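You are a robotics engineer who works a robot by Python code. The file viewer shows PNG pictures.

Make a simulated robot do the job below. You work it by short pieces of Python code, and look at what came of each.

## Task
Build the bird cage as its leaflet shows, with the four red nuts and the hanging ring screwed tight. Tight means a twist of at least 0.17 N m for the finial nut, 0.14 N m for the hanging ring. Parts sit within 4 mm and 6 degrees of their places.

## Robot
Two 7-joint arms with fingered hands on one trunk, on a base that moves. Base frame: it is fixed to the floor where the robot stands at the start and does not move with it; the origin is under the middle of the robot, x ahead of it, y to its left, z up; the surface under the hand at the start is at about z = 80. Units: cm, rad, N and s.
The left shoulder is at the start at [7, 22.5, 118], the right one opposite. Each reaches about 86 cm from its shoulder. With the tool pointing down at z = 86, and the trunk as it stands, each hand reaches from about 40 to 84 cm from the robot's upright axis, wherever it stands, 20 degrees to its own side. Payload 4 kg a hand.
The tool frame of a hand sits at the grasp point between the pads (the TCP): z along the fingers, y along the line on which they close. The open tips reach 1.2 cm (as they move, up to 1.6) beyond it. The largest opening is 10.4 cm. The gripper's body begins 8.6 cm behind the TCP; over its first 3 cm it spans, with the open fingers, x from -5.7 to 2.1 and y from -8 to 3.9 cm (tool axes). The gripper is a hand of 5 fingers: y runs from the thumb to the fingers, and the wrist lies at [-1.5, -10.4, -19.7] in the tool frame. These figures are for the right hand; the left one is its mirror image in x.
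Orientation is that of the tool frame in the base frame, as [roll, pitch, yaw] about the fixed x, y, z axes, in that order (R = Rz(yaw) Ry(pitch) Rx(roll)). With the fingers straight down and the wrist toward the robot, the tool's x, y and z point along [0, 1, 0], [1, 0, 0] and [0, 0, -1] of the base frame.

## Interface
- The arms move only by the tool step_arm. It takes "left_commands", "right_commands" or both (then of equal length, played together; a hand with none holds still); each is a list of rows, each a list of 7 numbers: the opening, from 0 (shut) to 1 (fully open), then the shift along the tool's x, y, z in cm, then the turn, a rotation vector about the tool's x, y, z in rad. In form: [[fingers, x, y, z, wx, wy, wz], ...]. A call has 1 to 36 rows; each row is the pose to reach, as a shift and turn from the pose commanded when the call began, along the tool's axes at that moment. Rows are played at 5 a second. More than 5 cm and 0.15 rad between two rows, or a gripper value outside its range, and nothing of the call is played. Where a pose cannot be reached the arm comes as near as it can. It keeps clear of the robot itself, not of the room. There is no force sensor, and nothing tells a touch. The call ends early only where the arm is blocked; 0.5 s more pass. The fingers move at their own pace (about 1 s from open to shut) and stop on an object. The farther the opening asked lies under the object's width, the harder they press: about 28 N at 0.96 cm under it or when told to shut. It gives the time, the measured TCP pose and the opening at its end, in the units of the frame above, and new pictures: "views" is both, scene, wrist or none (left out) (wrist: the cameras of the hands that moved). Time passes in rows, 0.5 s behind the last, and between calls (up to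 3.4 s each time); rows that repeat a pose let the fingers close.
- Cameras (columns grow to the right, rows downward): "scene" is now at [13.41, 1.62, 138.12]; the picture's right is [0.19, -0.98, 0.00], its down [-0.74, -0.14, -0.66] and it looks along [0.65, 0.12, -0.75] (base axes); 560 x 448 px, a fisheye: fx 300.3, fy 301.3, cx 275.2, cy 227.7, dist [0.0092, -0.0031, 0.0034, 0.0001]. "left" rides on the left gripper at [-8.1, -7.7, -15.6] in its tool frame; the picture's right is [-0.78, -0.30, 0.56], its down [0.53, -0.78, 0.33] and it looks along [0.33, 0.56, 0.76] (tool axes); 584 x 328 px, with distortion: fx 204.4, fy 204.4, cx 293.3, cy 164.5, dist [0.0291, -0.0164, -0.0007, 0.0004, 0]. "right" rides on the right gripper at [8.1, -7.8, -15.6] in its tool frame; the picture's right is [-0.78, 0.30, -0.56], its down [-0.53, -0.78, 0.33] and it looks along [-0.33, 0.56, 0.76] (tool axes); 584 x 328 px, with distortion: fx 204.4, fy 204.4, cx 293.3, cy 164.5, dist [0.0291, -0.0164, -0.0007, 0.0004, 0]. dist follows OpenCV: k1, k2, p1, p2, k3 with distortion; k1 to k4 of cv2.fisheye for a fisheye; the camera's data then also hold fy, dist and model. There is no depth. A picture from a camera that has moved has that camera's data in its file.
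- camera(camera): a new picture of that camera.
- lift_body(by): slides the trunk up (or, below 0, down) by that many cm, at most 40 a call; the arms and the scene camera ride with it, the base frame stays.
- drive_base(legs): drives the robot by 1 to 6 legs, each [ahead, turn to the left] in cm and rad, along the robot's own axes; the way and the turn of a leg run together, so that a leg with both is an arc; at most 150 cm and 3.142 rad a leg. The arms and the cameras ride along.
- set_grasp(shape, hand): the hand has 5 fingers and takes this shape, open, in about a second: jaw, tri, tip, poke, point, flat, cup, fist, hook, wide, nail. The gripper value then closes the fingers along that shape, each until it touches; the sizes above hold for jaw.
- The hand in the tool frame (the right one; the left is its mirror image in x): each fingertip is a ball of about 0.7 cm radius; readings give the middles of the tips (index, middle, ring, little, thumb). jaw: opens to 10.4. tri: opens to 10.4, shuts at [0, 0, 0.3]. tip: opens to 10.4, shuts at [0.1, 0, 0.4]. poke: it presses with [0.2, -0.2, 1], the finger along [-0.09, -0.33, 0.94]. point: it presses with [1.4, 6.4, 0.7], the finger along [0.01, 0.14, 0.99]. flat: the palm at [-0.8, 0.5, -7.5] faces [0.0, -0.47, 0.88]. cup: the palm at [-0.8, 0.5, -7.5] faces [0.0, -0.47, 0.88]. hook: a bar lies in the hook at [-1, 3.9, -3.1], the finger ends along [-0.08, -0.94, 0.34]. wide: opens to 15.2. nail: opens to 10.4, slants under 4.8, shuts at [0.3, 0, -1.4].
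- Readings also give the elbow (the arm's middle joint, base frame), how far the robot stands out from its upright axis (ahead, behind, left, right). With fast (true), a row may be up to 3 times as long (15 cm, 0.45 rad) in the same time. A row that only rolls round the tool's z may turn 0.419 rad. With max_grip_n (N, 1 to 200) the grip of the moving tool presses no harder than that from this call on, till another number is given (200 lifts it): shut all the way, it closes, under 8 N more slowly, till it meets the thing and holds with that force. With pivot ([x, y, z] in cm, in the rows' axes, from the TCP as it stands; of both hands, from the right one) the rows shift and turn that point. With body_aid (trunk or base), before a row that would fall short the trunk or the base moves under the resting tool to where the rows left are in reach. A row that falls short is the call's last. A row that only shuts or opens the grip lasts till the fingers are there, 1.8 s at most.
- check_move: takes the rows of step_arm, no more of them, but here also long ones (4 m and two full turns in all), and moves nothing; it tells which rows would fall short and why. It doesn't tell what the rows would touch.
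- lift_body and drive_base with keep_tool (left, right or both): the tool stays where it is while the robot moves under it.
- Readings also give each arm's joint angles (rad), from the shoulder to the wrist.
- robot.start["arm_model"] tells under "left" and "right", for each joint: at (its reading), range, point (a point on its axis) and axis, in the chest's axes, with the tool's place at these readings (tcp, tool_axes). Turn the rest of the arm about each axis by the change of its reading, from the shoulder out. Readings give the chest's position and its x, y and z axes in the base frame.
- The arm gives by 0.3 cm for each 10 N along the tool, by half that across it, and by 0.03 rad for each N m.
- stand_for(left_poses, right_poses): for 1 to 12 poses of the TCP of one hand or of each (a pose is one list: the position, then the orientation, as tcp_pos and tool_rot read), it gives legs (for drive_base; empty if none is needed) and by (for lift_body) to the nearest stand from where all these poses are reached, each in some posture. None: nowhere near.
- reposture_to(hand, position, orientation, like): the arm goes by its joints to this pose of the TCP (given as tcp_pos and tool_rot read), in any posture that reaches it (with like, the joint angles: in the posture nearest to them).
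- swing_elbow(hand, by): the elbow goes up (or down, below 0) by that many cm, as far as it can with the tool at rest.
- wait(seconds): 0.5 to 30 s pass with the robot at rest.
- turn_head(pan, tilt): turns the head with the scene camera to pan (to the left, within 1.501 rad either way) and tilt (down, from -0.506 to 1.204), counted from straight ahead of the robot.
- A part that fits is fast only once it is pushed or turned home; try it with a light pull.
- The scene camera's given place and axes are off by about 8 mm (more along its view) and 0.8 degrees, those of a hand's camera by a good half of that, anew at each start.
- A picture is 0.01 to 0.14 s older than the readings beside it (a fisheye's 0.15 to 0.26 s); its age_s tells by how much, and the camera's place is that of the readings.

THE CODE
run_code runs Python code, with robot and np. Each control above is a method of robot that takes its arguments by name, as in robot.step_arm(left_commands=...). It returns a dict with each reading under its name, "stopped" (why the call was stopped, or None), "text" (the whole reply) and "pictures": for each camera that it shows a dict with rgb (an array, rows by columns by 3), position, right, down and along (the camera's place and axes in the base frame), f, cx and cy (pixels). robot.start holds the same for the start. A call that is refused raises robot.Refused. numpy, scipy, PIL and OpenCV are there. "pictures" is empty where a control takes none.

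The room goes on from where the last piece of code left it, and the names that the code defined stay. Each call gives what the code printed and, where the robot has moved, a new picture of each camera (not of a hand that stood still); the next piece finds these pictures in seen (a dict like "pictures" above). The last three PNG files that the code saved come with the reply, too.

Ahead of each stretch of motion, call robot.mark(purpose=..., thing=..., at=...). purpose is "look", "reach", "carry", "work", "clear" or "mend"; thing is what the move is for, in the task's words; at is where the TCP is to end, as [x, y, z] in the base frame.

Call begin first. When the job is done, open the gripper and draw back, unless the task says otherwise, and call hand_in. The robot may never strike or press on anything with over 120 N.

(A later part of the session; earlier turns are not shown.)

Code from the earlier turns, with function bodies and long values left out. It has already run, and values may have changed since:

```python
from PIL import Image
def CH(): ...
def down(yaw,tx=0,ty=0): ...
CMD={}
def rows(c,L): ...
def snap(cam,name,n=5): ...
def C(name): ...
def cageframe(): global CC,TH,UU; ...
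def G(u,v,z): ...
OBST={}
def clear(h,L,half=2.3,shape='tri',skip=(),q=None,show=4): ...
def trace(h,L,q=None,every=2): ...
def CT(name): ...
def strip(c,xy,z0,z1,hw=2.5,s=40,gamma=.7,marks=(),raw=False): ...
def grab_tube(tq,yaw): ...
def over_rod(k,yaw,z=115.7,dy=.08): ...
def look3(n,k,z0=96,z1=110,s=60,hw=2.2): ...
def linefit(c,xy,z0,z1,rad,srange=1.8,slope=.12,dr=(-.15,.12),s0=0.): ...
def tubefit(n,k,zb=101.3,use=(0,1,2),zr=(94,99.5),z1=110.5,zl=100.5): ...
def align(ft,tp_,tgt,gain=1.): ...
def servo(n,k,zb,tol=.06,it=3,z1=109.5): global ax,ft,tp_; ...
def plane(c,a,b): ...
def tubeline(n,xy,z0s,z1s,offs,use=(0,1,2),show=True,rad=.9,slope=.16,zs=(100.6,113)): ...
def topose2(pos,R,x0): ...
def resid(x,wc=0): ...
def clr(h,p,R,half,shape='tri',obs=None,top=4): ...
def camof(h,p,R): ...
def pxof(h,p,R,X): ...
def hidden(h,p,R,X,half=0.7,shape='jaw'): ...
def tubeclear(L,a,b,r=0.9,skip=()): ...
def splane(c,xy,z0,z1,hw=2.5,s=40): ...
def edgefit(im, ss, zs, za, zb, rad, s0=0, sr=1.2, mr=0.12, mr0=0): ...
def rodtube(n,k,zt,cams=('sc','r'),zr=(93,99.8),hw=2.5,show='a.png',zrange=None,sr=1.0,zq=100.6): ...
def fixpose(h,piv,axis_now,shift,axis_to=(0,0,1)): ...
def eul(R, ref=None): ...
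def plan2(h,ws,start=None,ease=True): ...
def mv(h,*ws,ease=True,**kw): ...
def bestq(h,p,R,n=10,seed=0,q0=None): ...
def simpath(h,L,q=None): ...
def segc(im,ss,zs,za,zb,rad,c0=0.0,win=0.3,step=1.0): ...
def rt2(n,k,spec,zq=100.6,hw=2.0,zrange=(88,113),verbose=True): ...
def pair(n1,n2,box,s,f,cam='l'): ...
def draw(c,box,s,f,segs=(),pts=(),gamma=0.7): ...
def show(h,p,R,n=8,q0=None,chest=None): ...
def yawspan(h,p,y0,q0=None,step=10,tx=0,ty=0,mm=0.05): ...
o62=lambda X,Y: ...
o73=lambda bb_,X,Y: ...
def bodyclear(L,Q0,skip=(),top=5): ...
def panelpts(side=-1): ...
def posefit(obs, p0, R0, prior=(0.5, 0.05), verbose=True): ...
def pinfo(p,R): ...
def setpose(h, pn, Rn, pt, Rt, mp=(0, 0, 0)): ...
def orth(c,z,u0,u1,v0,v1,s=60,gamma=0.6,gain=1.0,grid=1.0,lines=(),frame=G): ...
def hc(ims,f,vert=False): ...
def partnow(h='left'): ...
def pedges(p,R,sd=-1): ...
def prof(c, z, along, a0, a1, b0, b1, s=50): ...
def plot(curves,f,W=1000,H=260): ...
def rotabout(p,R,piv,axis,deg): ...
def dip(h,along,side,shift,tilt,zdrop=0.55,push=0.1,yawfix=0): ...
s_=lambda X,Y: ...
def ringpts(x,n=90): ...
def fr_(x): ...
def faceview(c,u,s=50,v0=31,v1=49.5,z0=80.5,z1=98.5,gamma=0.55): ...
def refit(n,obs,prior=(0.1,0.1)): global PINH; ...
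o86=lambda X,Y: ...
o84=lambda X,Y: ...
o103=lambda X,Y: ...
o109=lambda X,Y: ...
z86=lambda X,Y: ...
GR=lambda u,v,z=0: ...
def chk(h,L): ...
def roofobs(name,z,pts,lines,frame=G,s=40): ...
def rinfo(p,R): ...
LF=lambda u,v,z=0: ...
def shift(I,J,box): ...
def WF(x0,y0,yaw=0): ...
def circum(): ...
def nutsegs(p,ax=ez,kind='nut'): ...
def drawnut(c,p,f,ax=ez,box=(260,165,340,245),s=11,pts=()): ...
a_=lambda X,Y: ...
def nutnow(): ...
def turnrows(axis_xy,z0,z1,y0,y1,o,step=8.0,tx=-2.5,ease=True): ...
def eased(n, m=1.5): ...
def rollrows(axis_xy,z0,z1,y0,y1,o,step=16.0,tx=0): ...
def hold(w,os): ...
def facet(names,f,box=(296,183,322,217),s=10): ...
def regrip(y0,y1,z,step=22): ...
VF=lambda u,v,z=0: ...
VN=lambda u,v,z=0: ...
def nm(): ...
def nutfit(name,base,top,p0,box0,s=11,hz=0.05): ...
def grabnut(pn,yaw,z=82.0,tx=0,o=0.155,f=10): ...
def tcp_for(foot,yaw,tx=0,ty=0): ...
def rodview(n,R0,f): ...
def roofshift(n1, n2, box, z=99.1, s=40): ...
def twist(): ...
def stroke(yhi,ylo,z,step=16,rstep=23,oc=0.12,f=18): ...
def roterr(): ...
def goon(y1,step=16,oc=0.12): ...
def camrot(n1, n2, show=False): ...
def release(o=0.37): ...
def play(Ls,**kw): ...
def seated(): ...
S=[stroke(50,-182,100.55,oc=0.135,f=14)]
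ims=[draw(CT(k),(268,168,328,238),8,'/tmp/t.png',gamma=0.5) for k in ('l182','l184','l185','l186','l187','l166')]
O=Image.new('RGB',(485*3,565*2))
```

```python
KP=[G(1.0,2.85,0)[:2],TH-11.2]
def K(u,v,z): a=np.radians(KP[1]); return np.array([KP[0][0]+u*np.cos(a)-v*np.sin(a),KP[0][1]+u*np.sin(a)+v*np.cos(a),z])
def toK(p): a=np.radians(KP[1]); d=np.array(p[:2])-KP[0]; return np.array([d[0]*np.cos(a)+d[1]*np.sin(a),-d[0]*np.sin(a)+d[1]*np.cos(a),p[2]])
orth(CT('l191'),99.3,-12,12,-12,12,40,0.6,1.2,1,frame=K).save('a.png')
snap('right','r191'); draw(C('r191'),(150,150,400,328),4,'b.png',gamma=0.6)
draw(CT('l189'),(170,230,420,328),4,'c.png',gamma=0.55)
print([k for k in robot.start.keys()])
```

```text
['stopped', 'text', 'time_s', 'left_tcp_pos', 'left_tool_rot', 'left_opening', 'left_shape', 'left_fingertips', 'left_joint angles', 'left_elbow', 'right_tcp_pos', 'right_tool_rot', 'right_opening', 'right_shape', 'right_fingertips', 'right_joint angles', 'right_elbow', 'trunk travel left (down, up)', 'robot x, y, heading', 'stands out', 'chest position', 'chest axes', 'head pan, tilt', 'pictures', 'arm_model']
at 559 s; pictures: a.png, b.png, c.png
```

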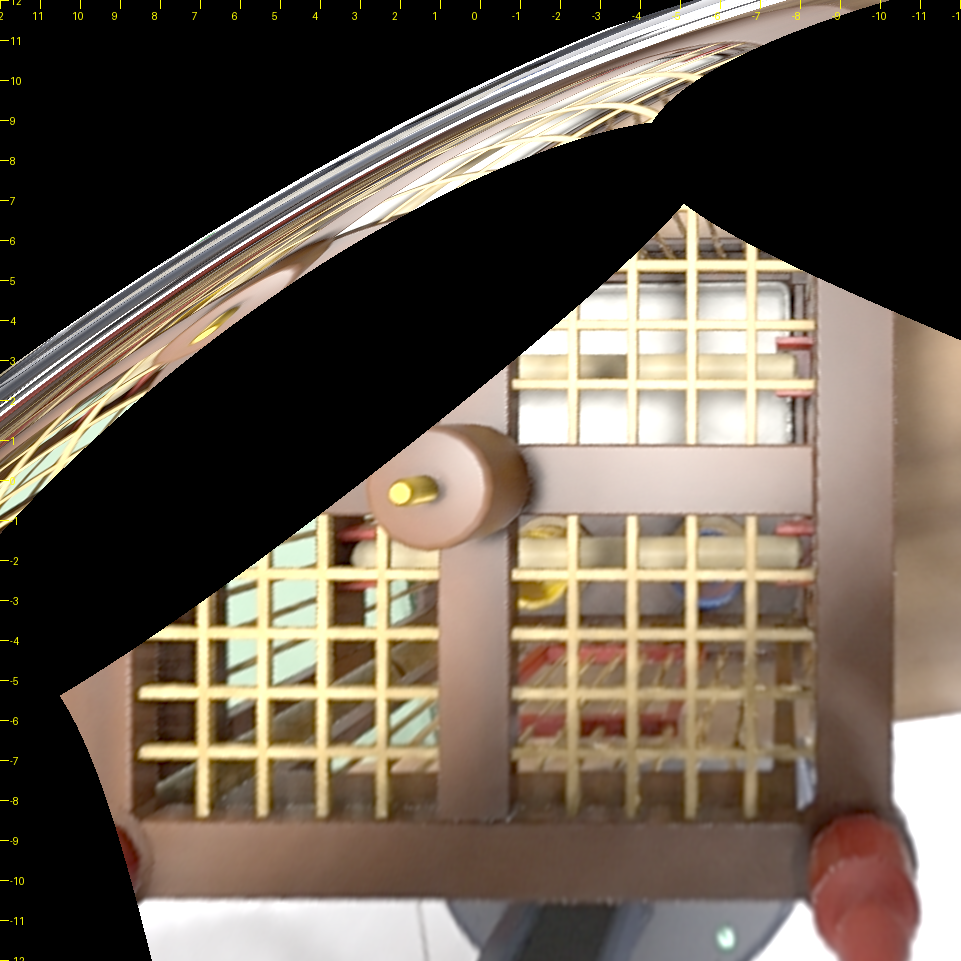

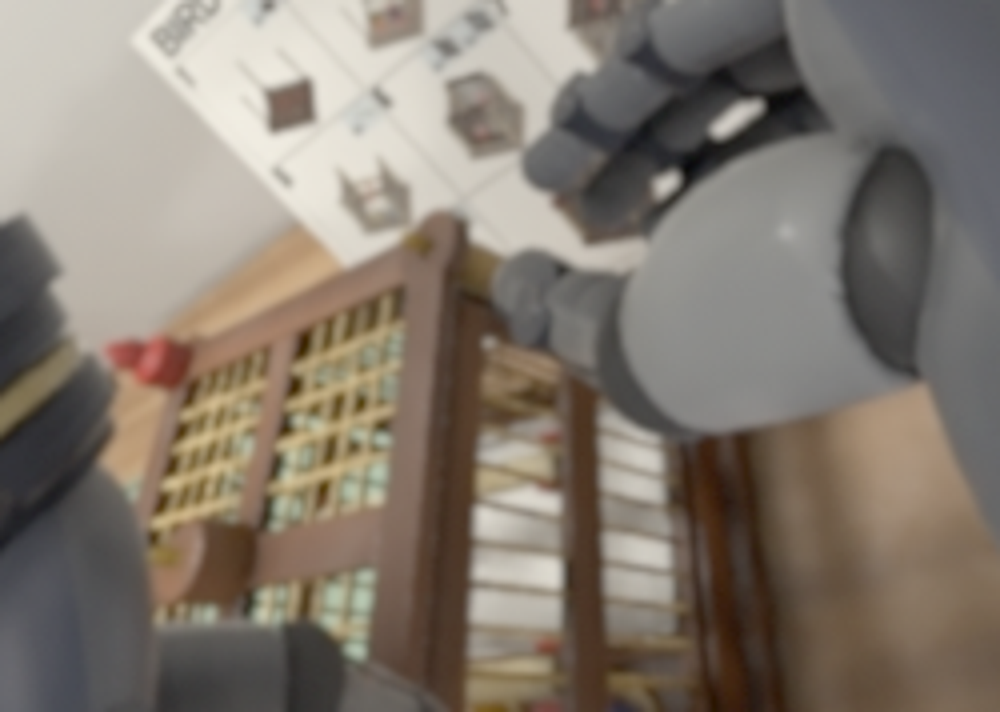

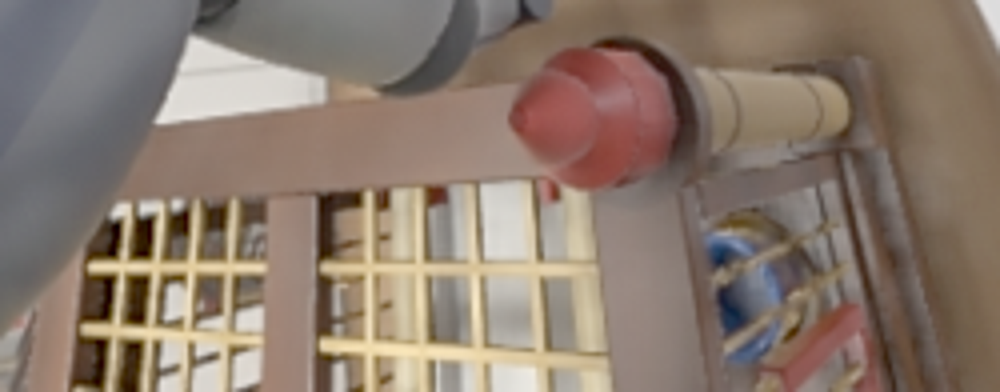

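```python
KP[0]=K(0,0.12,0)[:2]; print(KP, list(OBST.keys())[:60])
CORN={'FL':(9.5,9.5),'FR':(9.5,-9.5),'NL':(-9.5,9.5),'NR':(-9.5,-9.5)}
def rebuild(nuts=('FL','NL','NR')):
    for k in list(OBST):
        if not (k.startswith('ring') or k.startswith('leaf') or k in ('n3',)): OBST.pop(k)
    for i,vv in enumerate(np.linspace(-9.85,9.85,17)): OBST['roof_%d'%i]=(K(-9.85,vv,98.65),K(9.85,vv,98.65),0.65)
    for k,(u,v) in CORN.items():
        OBST['tube'+k]=(K(u,v,82),K(u,v,97.8),1.0)
        for j,a in enumerate(np.radians(np.arange(0,180,30))): OBST['disc%s_%d'%(k,j)]=(K(u-1.2*np.cos(a),v-1.2*np.sin(a),98.95),K(u+1.2*np.cos(a),v+1.2*np.sin(a),98.95),0.35)
        OBST['nut'+k]=(K(u,v,100.2),K(u,v,102.0),1.25) if k in nuts else (K(u,v,99),K(u,v,100.3),0.3)
    for j,z in enumerate((84,87,90,93,96)):
        for s in (1,-1): OBST['wall_%d%du'%(j,s)]=(K(s*8.2,-8.5,z),K(s*8.2,8.5,z),1.4); OBST['wall_%d%dv'%(j,s)]=(K(-8.5,s*8.2,z),K(8.5,s*8.2,z),1.4)
    OBST['boss']=(K(0,0,99),K(0,0,101.2),1.35)
rebuild(); print([k for k in OBST if k.startswith('leaf')])
N3=np.array([39.37,30.73,82.0])
L0=plan2('left',[dict(z=106,o=0.2,n=2)],ease=False)
L1=plan2('left',[dict(p=K(-7,4,106.5),yaw=-175,v=4.4,o=0.39),dict(p=K(-7,15,106),yaw=-168,v=4.4),dict(p=N3+[4,-6,13],yaw=-158,v=4.4),dict(p=N3+[0,0,7.5],v=4,yaw=-155),dict(p=N3+[0,0,4.4],v=3)],start=L0[-1])
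L=L0+L1+plan2('left',[dict(p=N3)],start=L1[-1]); print(len(L)); chk('left',L); clear('left',L[2:],half=2.8,skip=('n3',)); trace('left',L,every=3)
```

```text
[array([64.43, -8.59]), np.float64(8.293821372109605)] ['rodFL', 'rodFR', 'rodNL', 'rodNR', 'cupL', 'cupR', 'railu1', 'railv1', 'railu-1', 'railv-1', 'leaf_0.00', 'leaf_0.03', 'leaf_0.07', 'leaf_0.10', 'leaf_0.14', 'leaf_0.17', 'leaf_0.21', 'leaf_0.24', 'leaf_0.28', 'leaf_0.31', 'leaf_0.34', 'leaf_0.38', 'leaf_0.41', 'leaf_0.45', 'leaf_0.48', 'leaf_0.52', 'leaf_0.55', 'leaf_0.59', 'leaf_0.62', 'leaf_0.66', 'leaf_0.69', 'leaf_0.72', 'leaf_0.76', 'leaf_0.79', 'leaf_0.83', 'leaf_0.86', 'leaf_0.90', 'leaf_0.93', 'leaf_0.97', 'leaf_1.00', 'n3', 'onFR', 'onFL', 'onNR', 'onNL', 'pR_0', 'pR_1', 'pR_2', 'pL_0', 'pL_1', 'pL_2', 'ring_0', 'ring_1', 'ring_2', 'ring_3', 'ring_4', 'ring_5', 'ring_6', 'ring_7', 'ring_8']
['leaf_0.00', 'leaf_0.03', 'leaf_0.07', 'leaf_0.10', 'leaf_0.14', 'leaf_0.17', 'leaf_0.21', 'leaf_0.24', 'leaf_0.28', 'leaf_0.31', 'leaf_0.34', 'leaf_0.38', 'leaf_0.41', 'leaf_0.45', 'leaf_0.48', 'leaf_0.52', 'leaf_0.55', 'leaf_0.59', 'leaf_0.62', 'leaf_0.66', 'leaf_0.69', 'leaf_0.72', 'leaf_0.76', 'leaf_0.79', 'leaf_0.83', 'leaf_0.86', 'leaf_0.90', 'leaf_0.93', 'leaf_0.97', 'leaf_1.00']
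20
every row is in reach
left fingertips at the last pose, as now bent (base frame): [[37.7, 31.1, 81.7], [38.5, 29.4, 81.8], [41.1, 28.8, 87.6], [41.6, 27.9, 88.3], [40.8, 31.5, 81.8]]
ik err 0.0 margin 0.26 q [ 0.65  1.47 -1.67  1.86  1.83 -0.96 -2.31] elbow [ 37.81  47.81 126.88] [('nutNR', 1.9, 0, (-1.0, 3.0, 0.0)), ('nutNL', 2.0, 5, (1.0, 3.0, 0.0)), ('ring', 3.3, 17, (4.0, -1.0, -6.0)), ('boss', 4.6, 2, (0.0, -3.0, 0.0))]
0 [ 59.05 -23.74 103.26 178.  ] [ 1.42 -0.18 -1.56  0.58  2.01 -1.79 -2.07] 0.0 [ 52.96   0.52 126.42]
3 [  58.04  -15.16  106.24 -178.68] [ 1.42  0.21 -1.49  1.18  2.05 -1.73 -1.8 ] 0.0 [ 57.43  12.6  126.63]
6 [  56.44   -2.3   106.34 -172.84] [ 1.4   0.64 -1.49  1.63  2.07 -1.65 -1.7 ] 0.0 [ 56.53  26.76 126.71]
9 [  52.83    9.34  103.69 -165.9 ] [ 1.31  1.04 -1.5   1.93  2.04 -1.57 -1.73] 0.0 [ 50.35  38.46 126.74]
12 [  46.71   19.29   98.07 -160.79] [ 1.12  1.39 -1.55  2.12  1.92 -1.42 -1.89] 0.0 [ 41.42  46.17 127.93]
15 [  41.01   28.27   91.76 -156.23] [ 0.88  1.62 -1.64  2.1   1.84 -1.19 -2.16] 0.0 [ 35.09  49.13 131.03]
18 [  39.37   30.73   84.2  -155.  ] [ 0.69  1.52 -1.68  1.92  1.83 -1.   -2.29] 0.0 [ 36.98  48.33 128.38]
19 [  39.37   30.73   82.   -155.  ] [ 0.64  1.47 -1.66  1.86  1.83 -0.96 -2.31] 0.0 [ 37.79  47.82 126.87]
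at 559 s; pictures: scene
```

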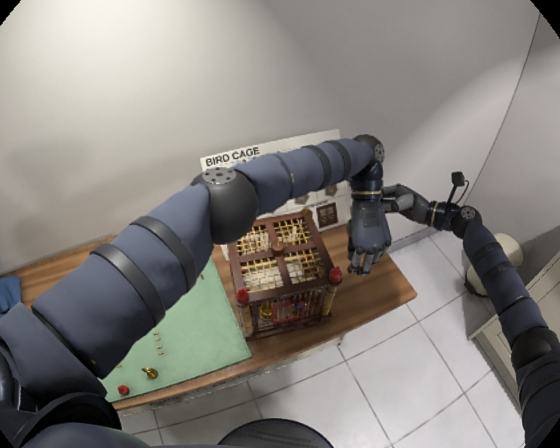

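```python
F3=WF(39.37,30.73,18.3)
hc([orth(CT('l124'),81.3,-3,2,-2.5,2.5,70,0.7,1.1,0.5,frame=F3),orth(CT('l159'),81.3,-3,2,-2.5,2.5,70,0.7,1.1,0.5,frame=F3),orth(CT('l177'),81.3,-3,2,-2.5,2.5,70,0.7,1.1,0.5,frame=F3)],'a.png')
draw(CT('l159'),(380,55,490,145),8,'b.png',gamma=0.7)
for k in ('l124','l159','l177'): d=CT(k)['position']-F3(0,0,0); print(k,d@np.array([0.949,0.314,0]),d@np.array([-0.314,0.949,0]),d[2])
```

```text
l124 0.9321146792290484 -0.041063820573884184 101.86298845489667
l159 9.58162412847964 -4.938974744932425 97.73844263478848
l177 6.519726182897664 26.77727634975774 98.23844263478848
at 559 s; pictures: a.png, b.png
```

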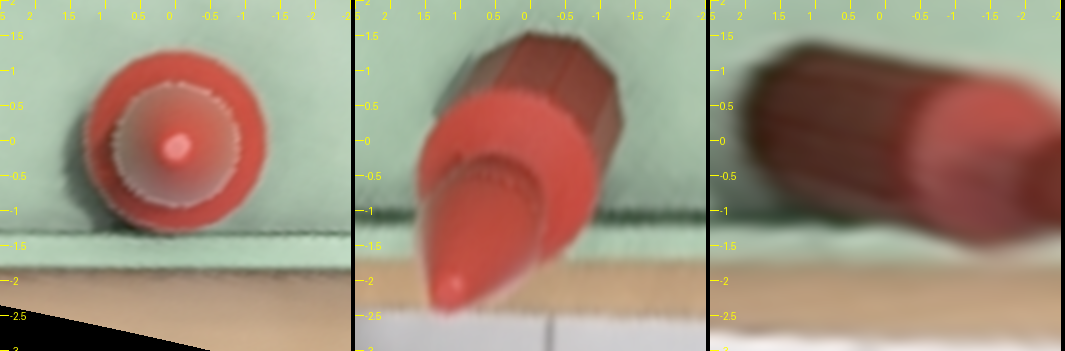

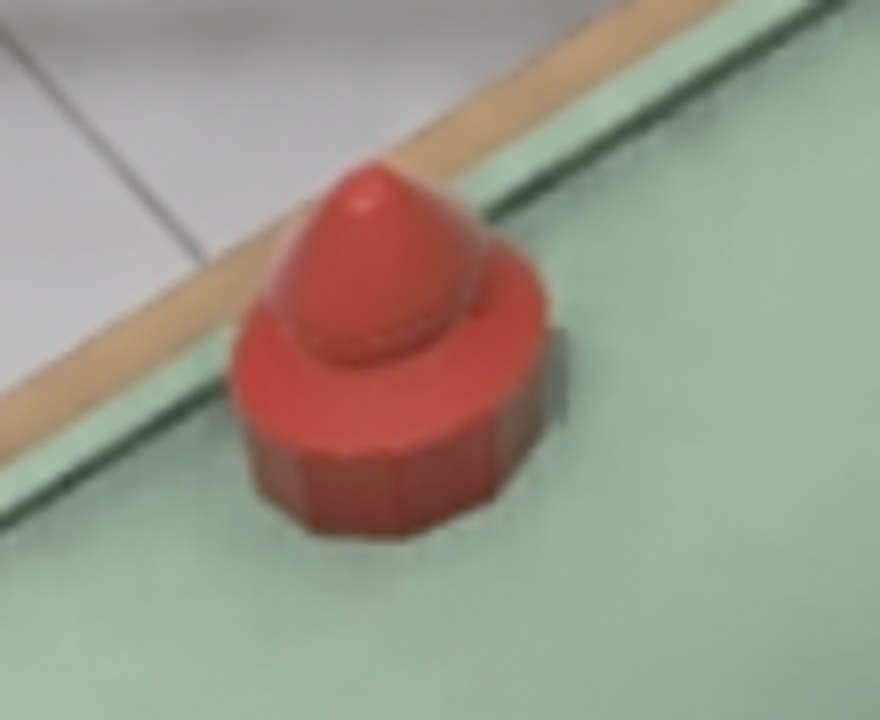

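```python
YG=-62
L1=plan2('left',[dict(p=K(-6,4,107),yaw=-150,v=4.4,o=0.39,w=8),dict(p=K(-5,16,106.5),yaw=-122,v=4.4,w=8),dict(p=N3+[6,-5,13],yaw=-84,v=4.4,w=8),dict(p=N3+[0,0,7.5],v=4,yaw=-64,w=8),dict(p=N3+[0,0,4.4],v=3,yaw=YG)],start=L0[-1])
L=L0+L1+plan2('left',[dict(p=N3)],start=L1[-1]); print(len(L)); chk('left',L); clear('left',L[2:],half=2.8,skip=('n3',)); trace('left',L,every=2)
```

```text
21
left hand would fall short: row 20, 21 (row 20: joint 3 at its end (1 is at the shoulder); short by 0.7 cm and 0.0 rad; another posture of the arm reaches the last pose; with body_aid the robot looks for a place from which the rows are in reach)
left fingertips at the last pose, as now bent (base frame): [[39.3, 29.2, 81.7], [40.8, 30.0, 81.8], [41.3, 32.6, 87.6], [42.2, 33.2, 88.3], [38.7, 32.2, 81.8]]
ik err 9.88 margin 0.01 q [ 1.61  1.99 -2.56  1.99  2.46 -0.21 -1.93] elbow [ 22.56  50.51 129.18] [('nutNR', 2.0, 0, (-1.0, 3.0, 0.0)), ('ring', 2.3, 18, (1.0, 4.0, -4.0)), ('nutNL', 2.6, 5, (-1.0, 3.0, 0.0)), ('boss', 4.3, 2, (0.0, -3.0, 0.0))]
0 [ 59.05 -23.74 103.26 178.  ] [ 1.42 -0.18 -1.56  0.58  2.01 -1.79 -2.07] 0.0 [ 52.96   0.52 126.42]
2 [  58.78  -19.37  106.24 -174.33] [ 1.43  0.08 -1.49  0.99  2.04 -1.71 -1.79] 0.0 [ 56.54   8.48 126.79]
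4 [  58.23  -10.63  106.72 -159.  ] [ 1.39  0.46 -1.44  1.44  2.05 -1.55 -1.5 ] 0.0 [ 57.57  20.78 126.  ]
6 [  57.74   -2.67  106.88 -143.41] [ 1.34  0.77 -1.4   1.72  2.03 -1.42 -1.31] 0.0 [ 54.87  30.93 125.88]
8 [  57.25    4.17  106.53 -127.52] [ 1.27  1.05 -1.35  1.9   2.01 -1.29 -1.17] 0.0 [ 49.96  38.84 126.39]
10 [  54.48   10.9   103.88 -113.34] [ 1.14  1.35 -1.35  2.08  1.97 -1.1  -1.12] 0.0 [ 42.73  45.37 127.86]
12 [  50.39   17.56   99.89 -100.17] [ 0.97  1.64 -1.42  2.21  1.97 -0.83 -1.18] 0.0 [ 34.93  49.18 131.69]
14 [ 46.26  24.06  95.88 -86.84] [ 0.86  1.85 -1.62  2.23  2.1  -0.54 -1.41] 0.0 [ 29.47  50.06 135.89]
16 [ 41.67  28.81  91.61 -71.68] [ 1.01  1.96 -2.04  2.19  2.35 -0.31 -1.71] 0.0 [ 25.12  50.28 136.36]
18 [ 39.37  30.73  86.4  -62.  ] [ 1.39  2.01 -2.51  2.09  2.39 -0.23 -1.81] 0.0 [ 21.71  50.5  132.01]
20 [ 39.37  30.73  82.   -62.  ] [ 1.61  1.99 -2.56  1.99  2.46 -0.21 -1.93] 9.9 [ 22.59  50.52 129.19]
at 559 s; pictures: scene
```

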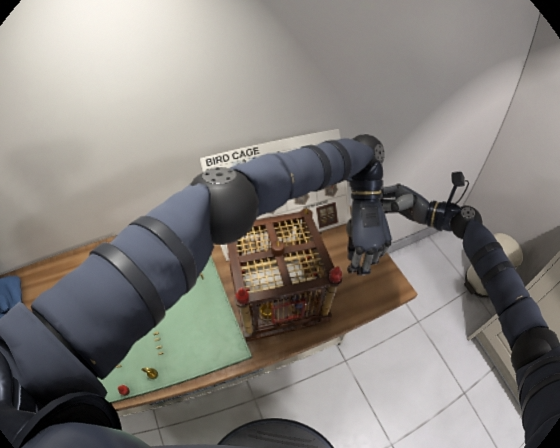

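```python
N3=np.array([39.37,30.73,82.12])
for YG in (-72,-78,-85,-92):
    L1=plan2('left',[dict(p=K(-6,4,107),yaw=-155,v=4.4,o=0.39,w=8),dict(p=K(-5,16,106.5),yaw=-130,v=4.4,w=8),dict(p=N3+[6,-5,13],yaw=YG-18,v=4.4,w=8),dict(p=N3+[0,0,7.5],v=4,yaw=YG-2,w=8),dict(p=N3+[0,0,4.3],v=3,yaw=YG)],start=L0[-1])
    L=L0+L1+plan2('left',[dict(p=N3-[0,0,0.3])],start=L1[-1]); print(YG,len(L)); chk('left',L); clear('left',L[2:],half=2.8,skip=('n3',))
```

```text
-72 21
left hand would fall short: row 21 (row 21: joint 3, 5 at its end (1 is at the shoulder); short by 1.7 cm and 0.0 rad; another posture of the arm reaches the last pose; with body_aid the robot looks for a place from which the rows are in reach)
left fingertips at the last pose, as now bent (base frame): [[39.0, 29.2, 81.5], [40.7, 29.8, 81.6], [41.6, 32.3, 87.4], [42.6, 32.7, 88.1], [38.9, 32.3, 81.6]]
ik err 8.53 margin 0.01 q [ 1.53  1.85 -2.56  1.95  2.71 -0.27 -2.23] elbow [ 26.83  50.61 129.95] [('nutNR', 2.0, 0, (-1.0, 3.0, 0.0)), ('ring', 2.4, 18, (1.0, 4.0, -4.0)), ('nutNL', 2.5, 5, (-1.0, 3.0, 0.0)), ('boss', 4.3, 2, (0.0, -3.0, 0.0))]
-78 21
left hand would fall short: row 21 (row 21: joint 3, 5 at its end (1 is at the shoulder); short by 1.0 cm and 0.0 rad; another posture of the arm reaches the last pose; with body_aid the robot looks for a place from which the rows are in reach)
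left fingertips at the last pose, as now bent (base frame): [[38.8, 29.3, 81.5], [40.6, 29.7, 81.6], [41.7, 32.0, 87.4], [42.8, 32.3, 88.1], [39.1, 32.3, 81.6]]
ik err 5.97 margin 0.01 q [ 1.44  1.76 -2.56  1.92  2.85 -0.3  -2.39] elbow [ 29.69  50.34 130.31] [('nutNR', 2.0, 0, (-1.0, 3.0, 0.0)), ('ring', 2.5, 18, (1.0, 4.0, -4.0)), ('nutNL', 2.5, 5, (-1.0, 3.0, 0.0)), ('boss', 4.3, 2, (0.0, -3.0, 0.0))]
-85 21
every row is in reach
left fingertips at the last pose, as now bent (base frame): [[38.6, 29.4, 81.5], [40.4, 29.5, 81.6], [41.8, 31.7, 87.4], [42.9, 31.9, 88.1], [39.3, 32.3, 81.6]]
ik err 0.99 margin 0.01 q [ 1.32  1.69 -2.56  1.89  2.85 -0.34 -2.47] elbow [ 32.06  49.92 130.34] [('nutNR', 2.0, 0, (-1.0, 3.0, 0.0)), ('ring', 2.5, 18, (5.0, 3.0, -4.0)), ('nutNL', 2.5, 5, (-1.0, 3.0, 0.0)), ('boss', 4.3, 2, (0.0, -3.0, 0.0))]
-92 21
every row is in reach
left fingertips at the last pose, as now bent (base frame): [[38.4, 29.5, 81.5], [40.2, 29.4, 81.6], [41.9, 31.4, 87.4], [43.0, 31.5, 88.1], [39.5, 32.3, 81.6]]
ik err 0.0 margin 0.05 q [ 1.05  1.64 -2.31  1.87  2.81 -0.39 -2.47] elbow [ 33.72  49.52 130.5 ] [('ring', 2.0, 18, (5.0, 3.0, -4.0)), ('nutNR', 2.0, 0, (-1.0, 3.0, 0.0)), ('nutNL', 2.5, 5, (-1.0, 3.0, 0.0)), ('boss', 4.3, 2, (0.0, -3.0, 0.0))]
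at 559 s; pictures: scene
```

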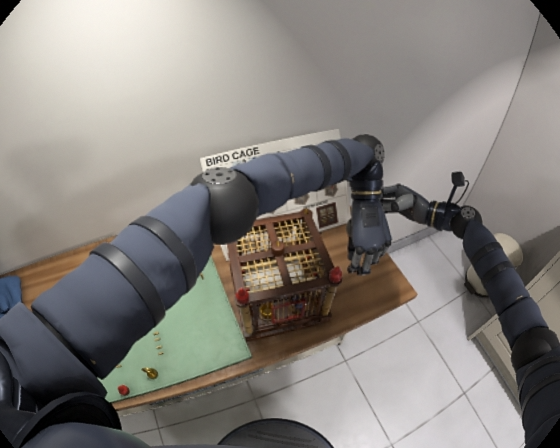

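```python
N3=np.array([39.37,30.73,82.08])
for YG in (-48,-40):
    L1=plan2('left',[dict(p=K(-3,-3,107),yaw=-130,v=4.4,o=0.39,w=8.2),dict(p=K(0,8,107),yaw=-80,v=4.4,w=8.2),dict(p=K(0,21,104),yaw=-48,v=4.4,w=8.2),dict(p=N3+[7,-4,11],yaw=YG,v=4.4,w=8),dict(p=N3+[0,0,7],v=4,w=8),dict(p=N3+[0,0,4.3],v=3,yaw=YG)],start=L0[-1])
    L=L0+L1+plan2('left',[dict(p=N3-[0,0,0.3])],start=L1[-1]); print(YG,len(L)); chk('left',L); clear('left',L[2:],half=2.8,skip=('n3',))
trace('left',L,every=2)
```

```text
-48 29
every row is in reach
left fingertips at the last pose, as now bent (base frame): [[39.7, 29.2, 81.5], [41.0, 30.4, 81.6], [40.8, 33.0, 87.4], [41.5, 33.8, 88.1], [38.4, 32.0, 81.6]]
ik err 11.74 margin 0.01 q [ 1.59  2.03 -2.56  2.05  0.36  0.05  0.32] elbow [ 21.2   50.39 129.39] [('nutNR', 2.0, 1, (-1.0, 3.0, 0.0)), ('ring', 2.4, 26, (-1.0, 4.0, -4.0)), ('boss', 3.4, 6, (0.0, -3.0, 0.0)), ('roof', 5.4, 13, (-1.0, 3.0, 0.0))]
-40 29
every row is in reach
left fingertips at the last pose, as now bent (base frame): [[39.9, 29.2, 81.5], [41.0, 30.6, 81.6], [40.5, 33.2, 87.4], [41.1, 34.1, 88.1], [38.2, 31.8, 81.6]]
ik err 12.63 margin 0.01 q [ 1.64  2.13 -2.56  2.08 -0.24 -0.03  0.94] elbow [ 17.98  49.78 128.49] [('nutNR', 2.0, 1, (-1.0, 3.0, 0.0)), ('ring', 2.3, 26, (-1.0, 4.0, -4.0)), ('boss', 3.4, 6, (0.0, -3.0, 0.0)), ('roof', 5.4, 13, (-1.0, 3.0, 0.0))]
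0 [ 59.05 -23.74 103.26 178.  ] [ 1.42 -0.18 -1.56  0.58  2.01 -1.79 -2.07] 0.0 [ 52.96   0.52 126.42]
2 [  59.49  -21.89  106.16 -173.82] [ 1.44 -0.03 -1.48  0.82  2.03 -1.74 -1.84] 0.0 [ 55.4    5.12 127.04]
4 [  60.39  -18.19  106.47 -157.45] [ 1.4   0.2  -1.43  1.11  2.02 -1.58 -1.55] 0.0 [ 57.33  12.52 126.07]
6 [  61.29  -14.49  106.79 -141.08] [ 1.37  0.41 -1.39  1.33  1.98 -1.42 -1.28] 0.0 [ 57.58  19.2  125.36]
8 [  62.03  -10.79  106.99 -124.71] [ 1.33  0.59 -1.36  1.53  1.91 -1.28 -1.02] 0.0 [ 56.63  25.29 124.99]
10 [  62.49   -7.09  107.   -108.34] [ 1.3   0.76 -1.34  1.71  1.81 -1.14 -0.75] 0.0 [ 54.77  30.77 125.01]
12 [ 62.94  -3.38 107.   -91.97] [ 1.28  0.92 -1.33  1.87  1.67 -1.03 -0.45] 0.0 [ 52.34  35.43 125.5 ]
14 [ 62.95   1.22 106.52 -75.6 ] [ 1.24  1.1  -1.33  2.02  1.49 -0.94 -0.14] 0.0 [ 48.92  39.97 126.24]
16 [ 62.06   7.68 105.05 -59.23] [ 1.15  1.32 -1.33  2.17  1.3  -0.85  0.15] 0.0 [ 43.58  44.78 127.61]
18 [ 59.51  13.86 102.65 -47.45] [ 1.03  1.54 -1.36  2.29  1.11 -0.72  0.38] 0.0 [ 37.7   48.15 130.05]
20 [ 54.05  19.3   98.66 -44.09] [ 0.88  1.75 -1.5   2.37  0.83 -0.47  0.53] 0.0 [ 32.22  49.8  133.8 ]
22 [ 48.45  24.7   94.6  -41.14] [ 0.93  1.89 -1.85  2.36  0.32 -0.26  0.85] 0.0 [ 27.8   50.23 135.96]
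24 [ 42.47  28.96  90.85 -40.  ] [ 1.2   2.04 -2.31  2.29 -0.06 -0.12  0.99] 0.0 [ 21.56  50.29 134.89]
26 [ 39.37  30.73  86.38 -40.  ] [ 1.46  2.11 -2.56  2.17 -0.19 -0.04  0.96] 2.9 [ 18.3   49.97 131.48]
28 [ 39.37  30.73  81.78 -40.  ] [ 1.64  2.13 -2.56  2.08 -0.25 -0.03  0.96] 12.6 [ 18.    49.79 128.5 ]
at 559 s; pictures: scene
```

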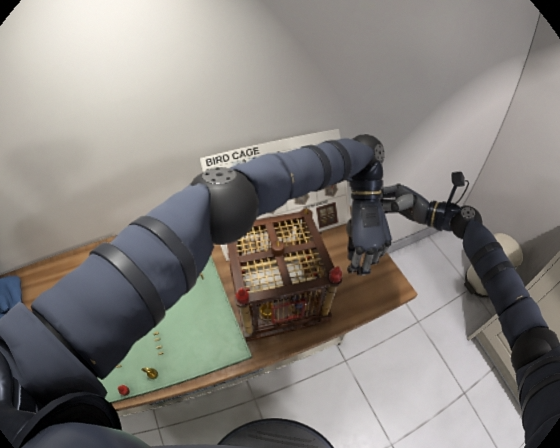

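```python
YG=-48
L1=plan2('left',[dict(p=K(-3,-3,107),yaw=-130,v=4.4,o=0.39,w=8.2),dict(p=K(0,8,107),yaw=-80,v=4.4,w=8.2),dict(p=K(0,21,104),yaw=-50,v=4.4,w=8.2),dict(p=N3+[7,-4,11],yaw=YG,v=4.4,w=8),dict(p=N3+[0,0,7],v=4,w=8),dict(p=N3+[0,0,4.3],v=3,yaw=YG)],start=L0[-1])
robot.mark(purpose='reach',thing='red nut',at=[39.37,30.73,82.08]); play({'left':L0+L1}); n='l'+nm(); snap('left',n); snap('scene','sc'+n[1:]); print(n)
drawnut(CT(n),np.array([39.37,30.73,80.85]),'a.png',box=(285,175,365,255))
orth(C('sc'+n[1:]),99.3,-13,13,-13,13,30,0.6,1.1,1,frame=K).save('b.png')
chk('left',plan2('left',[dict(p=N3-[0,0,0.2],v=1.5)]))
```

```text
left t 565.0 cmd [ 39.37  30.73  86.38 -48.     0.     0.     0.39] | err [-0.14  0.15  0.26] rot [-0.03 -0.02 -0.4 ] open 3.92 q [ 1.28  1.99 -2.51  2.14  0.91  0.08 -0.16] elb [22.82, 50.59, 133.29]
l192
every row is in reach
left fingertips at the last pose, as now bent (base frame): [[40.5, 28.2, 81.5], [41.9, 29.4, 81.6], [40.8, 33.0, 87.5], [41.5, 33.8, 88.2], [37.5, 32.9, 81.7]]
at 565 s; pictures: scene, left, a.png, b.png
```

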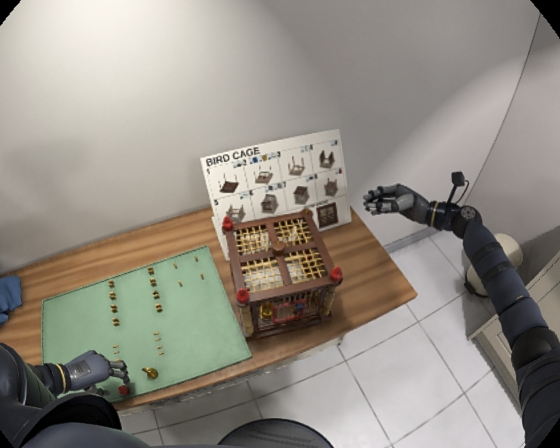

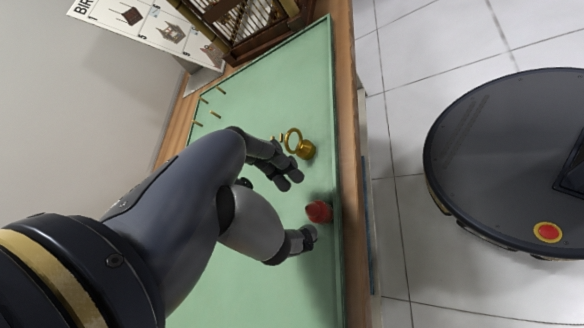

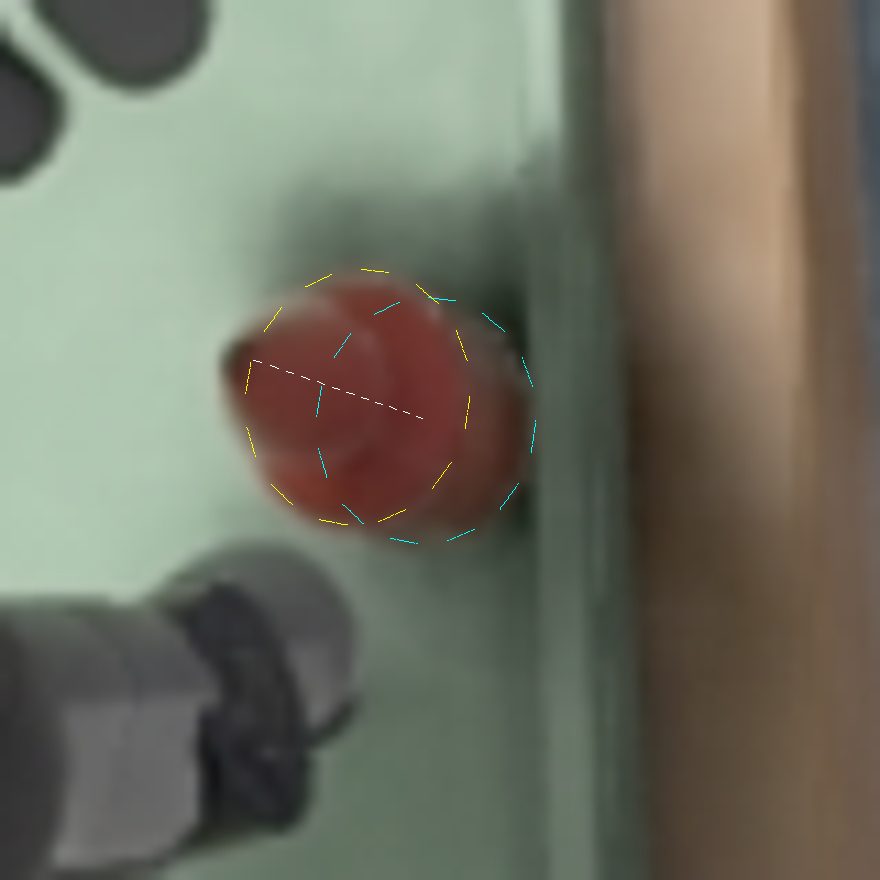

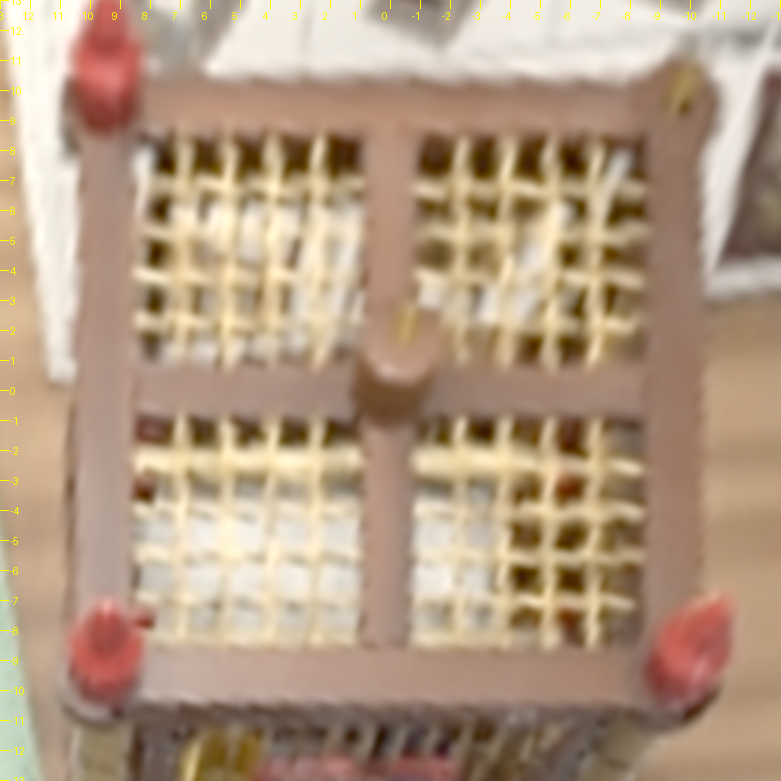

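```python
pn=np.array([39.4,30.78,80.85]); p=pn-down(YG)@np.array([0.10,0.13,0])
Lg=plan2('left',[dict(p=[p[0],p[1],84],o=0.36,n=1.5),dict(z=82.0,o=0.35,n=1.5),dict(o=0.26,n=1),dict(o=0.155,n=3)],ease=False)
r=robot.check_move(left_commands=rows(CMD['left'],Lg)); print(r['text'][:200]); assert r['text'].startswith('every')
play({'left':Lg},max_grip_n=10); print(circum()); n='l'+nm(); snap('left',n)
NINH=np.array([0.1,0.1,1.2]); w=CMD['left']; pn=w[:3]+down(*w[3:6])@NINH; drawnut(CT(n),pn,'a.png'); print(n,pn)
OBST.pop('n3',None); RD_=K(9.45,-9.55,100.55); YH=50; pe=tcp_for(RD_+[0,0,2.7],YH)
L=plan2('left',[dict(z=83.2,n=1),dict(z=87.5,n=1.3),dict(p=N3+[8,-3,11],v=4.2,yaw=-42),dict(p=K(0,22,104),v=4.2,yaw=-25,w=8.2),dict(p=K(3,6,107),v=4.2,yaw=5,w=8.2),dict(p=K(8,-7,106),v=4,yaw=36,w=8.2),dict(p=pe,yaw=YH,v=2.5,w=8.2)])
print(len(L)); Lx=L+plan2('left',[dict(z=100.6,n=1),dict(yaw=-40,w=30),dict(yaw=-130,w=15)],start=L[-1],ease=False); print(len(Lx)); chk('left',Lx); clear('left',L,half=1.7)
```

```text
every row is in reach
left fingertips at the last pose, as now bent (base frame): [[40.4, 28.3, 81.7], [41.7, 29.5, 81.7], [40.7, 33.1, 87.6], [41.4, 33.9, 88.3], [37.4, 33.0, 81.8]]
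left t 567.8 cmd [ 39.24  30.81  82.   -48.     0.     0.     0.15] | err [-0.17  0.17  0.41] rot [ 0.46  0.49 -0.29] open 1.95 q [ 1.12  1.7  -2.56  2.01  1.54  0.37 -0.67] elb [31.23, 49.87, 131.47]
(array([ 0.14, -0.17]), 1.74, [[-0.82, 1.28, 0.44], [0.95, 1.37, 0.34], [-0.02, -1.9, 0.17]])
l193 [39.38 30.8  80.8 ]
20
31
left hand would fall short: row 10, 11, 12, 13, 14, 15, 16, 17, 18, 19, 20, 21, 22, 23, 24, 25, 26, 27, 28, 29, 30, 31 (row 10: joint 2, 5 at its end (1 is at the shoulder); short by 0.9 cm and 0.017 rad; the last pose is in reach with the trunk moved by -5.0 cm; with body_aid the robot looks for a place from which the rows are in reach)
left fingertips at the last pose, as now bent (base frame): [[73.6, -17.3, 100.1], [74.9, -18.5, 100.2], [77.4, -18.0, 107.0], [78.3, -18.8, 107.5], [76.3, -15.4, 100.4]]
ik err 57.62 margin 0.01 q [-1.14  2.56  1.7   2.16  2.85  2.   -1.5 ] elbow [ 54.78  25.63 143.69] [('nutFR', 3.1, 19, (1.0, 2.0, 0.0)), ('ring', 4.0, 0, (-1.0, 3.0, -4.0)), ('boss', 4.0, 15, (0.0, -2.0, 0.0)), ('roof', 4.1, 19, (1.0, 2.0, 0.0))]
at 568 s; pictures: scene, left, a.png
```

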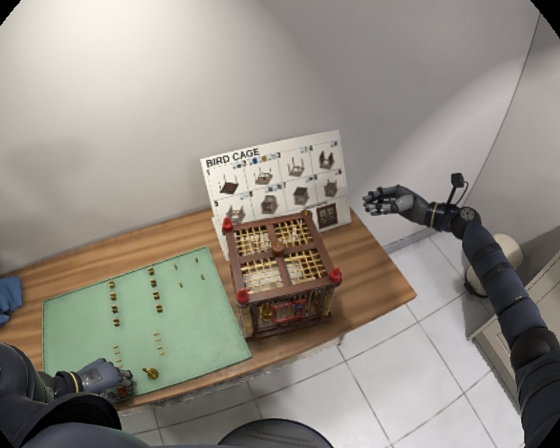

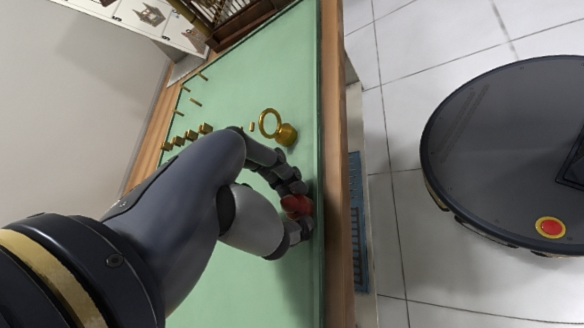

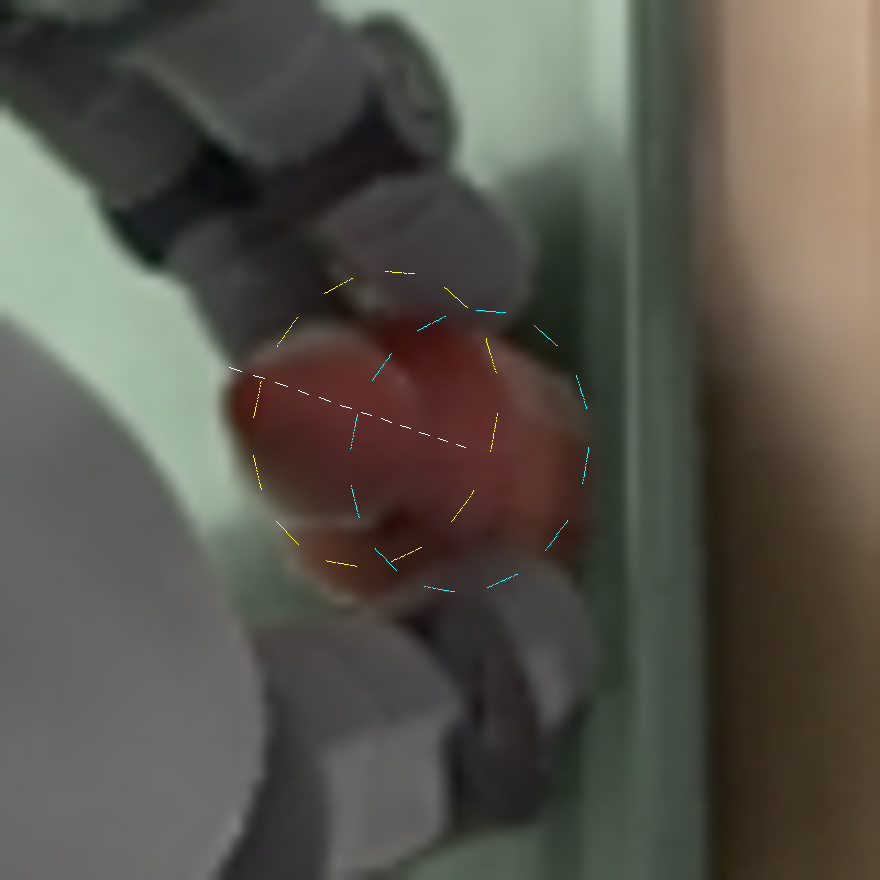

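```python
def tryit(ws,tail=True):
    L=plan2('left',ws); r=robot.check_move(left_commands=rows(CMD['left'],L[:36])); t=r['text'].split('\n')[0]; return L,t[:150]
tailw=[dict(p=K(3,6,107),v=4.2,yaw=5,w=8.2),dict(p=K(8,-7,106),v=4,yaw=36,w=8.2),dict(p=pe,yaw=YH,v=2.5,w=8.2)]
for y1,y2,y3,zz in ((-48,-48,-48,11),(-48,-60,-50,11),(-56,-70,-60,11),(-40,-25,-10,8),(-32,-10,5,6),(-48,-48,-40,15),(-60,-80,-60,14)):
    L,t=tryit([dict(z=83.2,n=1),dict(z=87,n=1.3,yaw=y1,w=8),dict(p=N3+[8,-3,zz],v=4.2,yaw=y2,w=8),dict(p=K(2,24,103),v=4.2,yaw=y3,w=8.2)]+tailw); print(y1,y2,y3,zz,len(L),t)
```

```text
-48 -48 -48 11 23 left hand would fall short: row 13, 14, 15, 16, 17, 18, 19, 20, 21, 22, 23 (row 13: joint 2, 5 at its end (1 is at the shoulder); short by 2.6 cm and 
-48 -60 -50 11 23 every row is in reach
-56 -70 -60 11 24 left hand would fall short: row 19, 20, 21, 22, 23, 24 (row 19: joint 1, 2 at its end (1 is at the shoulder); short by 2.1 cm and 0.087 rad; another p
-40 -25 -10 8 21 left hand would fall short: row 10, 11, 12, 13, 14, 15, 16, 17, 18, 19, 20, 21 (row 10: joint 2, 5 at its end (1 is at the shoulder); short by 4.1 cm 
-32 -10 5 6 22 left hand would fall short: row 9, 10, 11, 12, 13, 14, 15, 16, 17, 18, 19, 20, 21, 22 (row 9: joint 2, 5 at its end (1 is at the shoulder); short by 1
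-48 -48 -40 15 22 left hand would fall short: row 12, 13, 14, 15, 16, 17, 18, 19, 20, 21, 22 (row 12: joint 2, 5 at its end (1 is at the shoulder); short by 1.3 cm and 
-60 -80 -60 14 24 left hand would fall short: row 19, 20, 21, 22, 23, 24 (row 19: joint 1, 2 at its end (1 is at the shoulder); short by 1.9 cm and 0.087 rad; another p
at 568 s; pictures: scene
```

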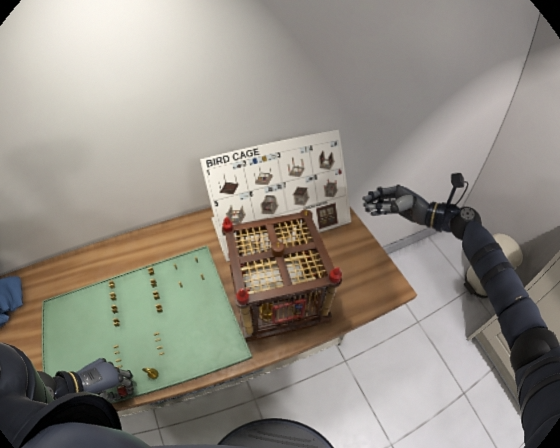

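```python
def tryfull(y1,y2,y3,zz):
    ws=[dict(z=83.2,n=1),dict(z=87,n=1.3,yaw=y1,w=8),dict(p=N3+[8,-3,zz],v=4.2,yaw=y2,w=8),dict(p=K(2,24,103),v=4.2,yaw=y3,w=8.2)]+tailw
    L=plan2('left',ws); Lx=L+plan2('left',[dict(z=100.6,n=1),dict(yaw=-30,w=30),dict(yaw=-130,w=14)],start=L[-1],ease=False)
    r=robot.check_move(left_commands=rows(CMD['left'],Lx[:36])); t=r['text'].split('\n')[0]; print(y1,y2,y3,zz,len(L),len(Lx),t[:170],[round(w[3]) for w in Lx[len(L):]]); return L
for a in ((-48,-60,-50,11),(-48,-57,-50,11),(-48,-63,-52,11),(-52,-60,-50,11),(-48,-60,-55,11),(-48,-54,-50,11)): tryfull(*a)
```

```text
-48 -60 -50 11 23 35 left hand would fall short: row 35 (row 35: the arm is stretched; short by 0.2 cm and 0.052 rad; the last pose is in reach with the trunk moved by -5.0 cm; with body_aid  [50, 33, 5, -22, -39, -52, -65, -78, -91, -104, -117, -130]
-48 -57 -50 11 23 35 left hand would fall short: row 35 (row 35: the arm is stretched; short by 0.2 cm and 0.052 rad; the last pose is in reach with the trunk moved by -5.0 cm; with body_aid  [50, 33, 5, -22, -39, -52, -65, -78, -91, -104, -117, -130]
-48 -63 -52 11 23 35 left hand would fall short: row 18, 19, 20, 21, 22, 23, 24, 25, 26, 27, 28, 29, 30, 31, 32, 33, 34, 35 (row 18: joint 1, 2 at its end (1 is at the shoulder); short by 2.2 [50, 33, 5, -22, -39, -52, -65, -78, -91, -104, -117, -130]
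-52 -60 -50 11 23 35 left hand would fall short: row 35 (row 35: the arm is stretched; short by 0.2 cm and 0.052 rad; the last pose is in reach with the trunk moved by -5.0 cm; with body_aid  [50, 33, 5, -22, -39, -52, -65, -78, -91, -104, -117, -130]
-48 -60 -55 11 23 35 left hand would fall short: row 18, 19, 20, 21, 22, 23, 24, 25, 26, 27, 28, 29, 30, 31, 32, 33, 34, 35 (row 18: joint 1, 2 at its end (1 is at the shoulder); short by 1.9 [50, 33, 5, -22, -39, -52, -65, -78, -91, -104, -117, -130]
-48 -54 -50 11 23 35 left hand would fall short: row 35 (row 35: the arm is stretched; short by 0.2 cm and 0.052 rad; the last pose is in reach with the trunk moved by -5.0 cm; with body_aid  [50, 33, 5, -22, -39, -52, -65, -78, -91, -104, -117, -130]
at 568 s; pictures: scene
```

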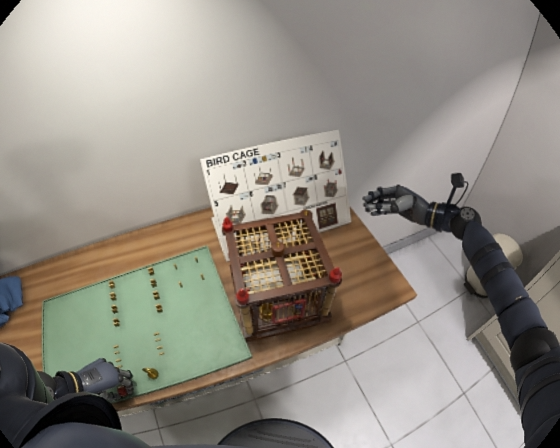

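```python
L=tryfull(-48,-57,-50,11); clear('left',L,half=1.7)
robot.mark(purpose='carry',thing='red nut',at=[float(x) for x in tcp_for(RD_,YH)])
play({'left':L[:9]}); print(circum()); chk('left',L[9:])
```

```text
-48 -57 -50 11 23 35 left hand would fall short: row 35 (row 35: the arm is stretched; short by 0.2 cm and 0.052 rad; the last pose is in reach with the trunk moved by -5.0 cm; with body_aid  [50, 33, 5, -22, -39, -52, -65, -78, -91, -104, -117, -130]
ik err 0.57 margin 0.01 q [ 1.21 -0.1  -1.08  0.88  0.33 -1.95  1.85] elbow [ 53.13   3.6  120.91] [('nutFR', 3.1, 22, (1.0, 2.0, 0.0)), ('ring', 3.9, 0, (-1.0, 3.0, -4.0)), ('boss', 4.0, 18, (0.0, -2.0, 0.0)), ('roof', 4.1, 22, (1.0, 2.0, 0.0))]
left t 570.5 cmd [ 58.88  18.66 100.41 -51.83   0.     0.     0.15] | err [-0.09  0.1   0.1 ] rot [-0.05 -0.18 -0.24] open 1.74 q [-0.31  1.94 -0.35  2.22  1.18 -0.19  0.34] elb [39.2, 45.64, 141.44]
(array([ 0.08, -0.01]), 1.74, [[-0.96, 1.38, 0.41], [0.89, 1.53, 0.4], [0.08, -1.75, 0.33]])
every row is in reach
left fingertips at the last pose, as now bent (base frame): [[76.6, -16.4, 104.0], [75.4, -15.1, 104.0], [72.9, -15.6, 110.9], [71.9, -14.9, 111.5], [73.8, -18.2, 104.1]]
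at 570 s; pictures: scene, left
```

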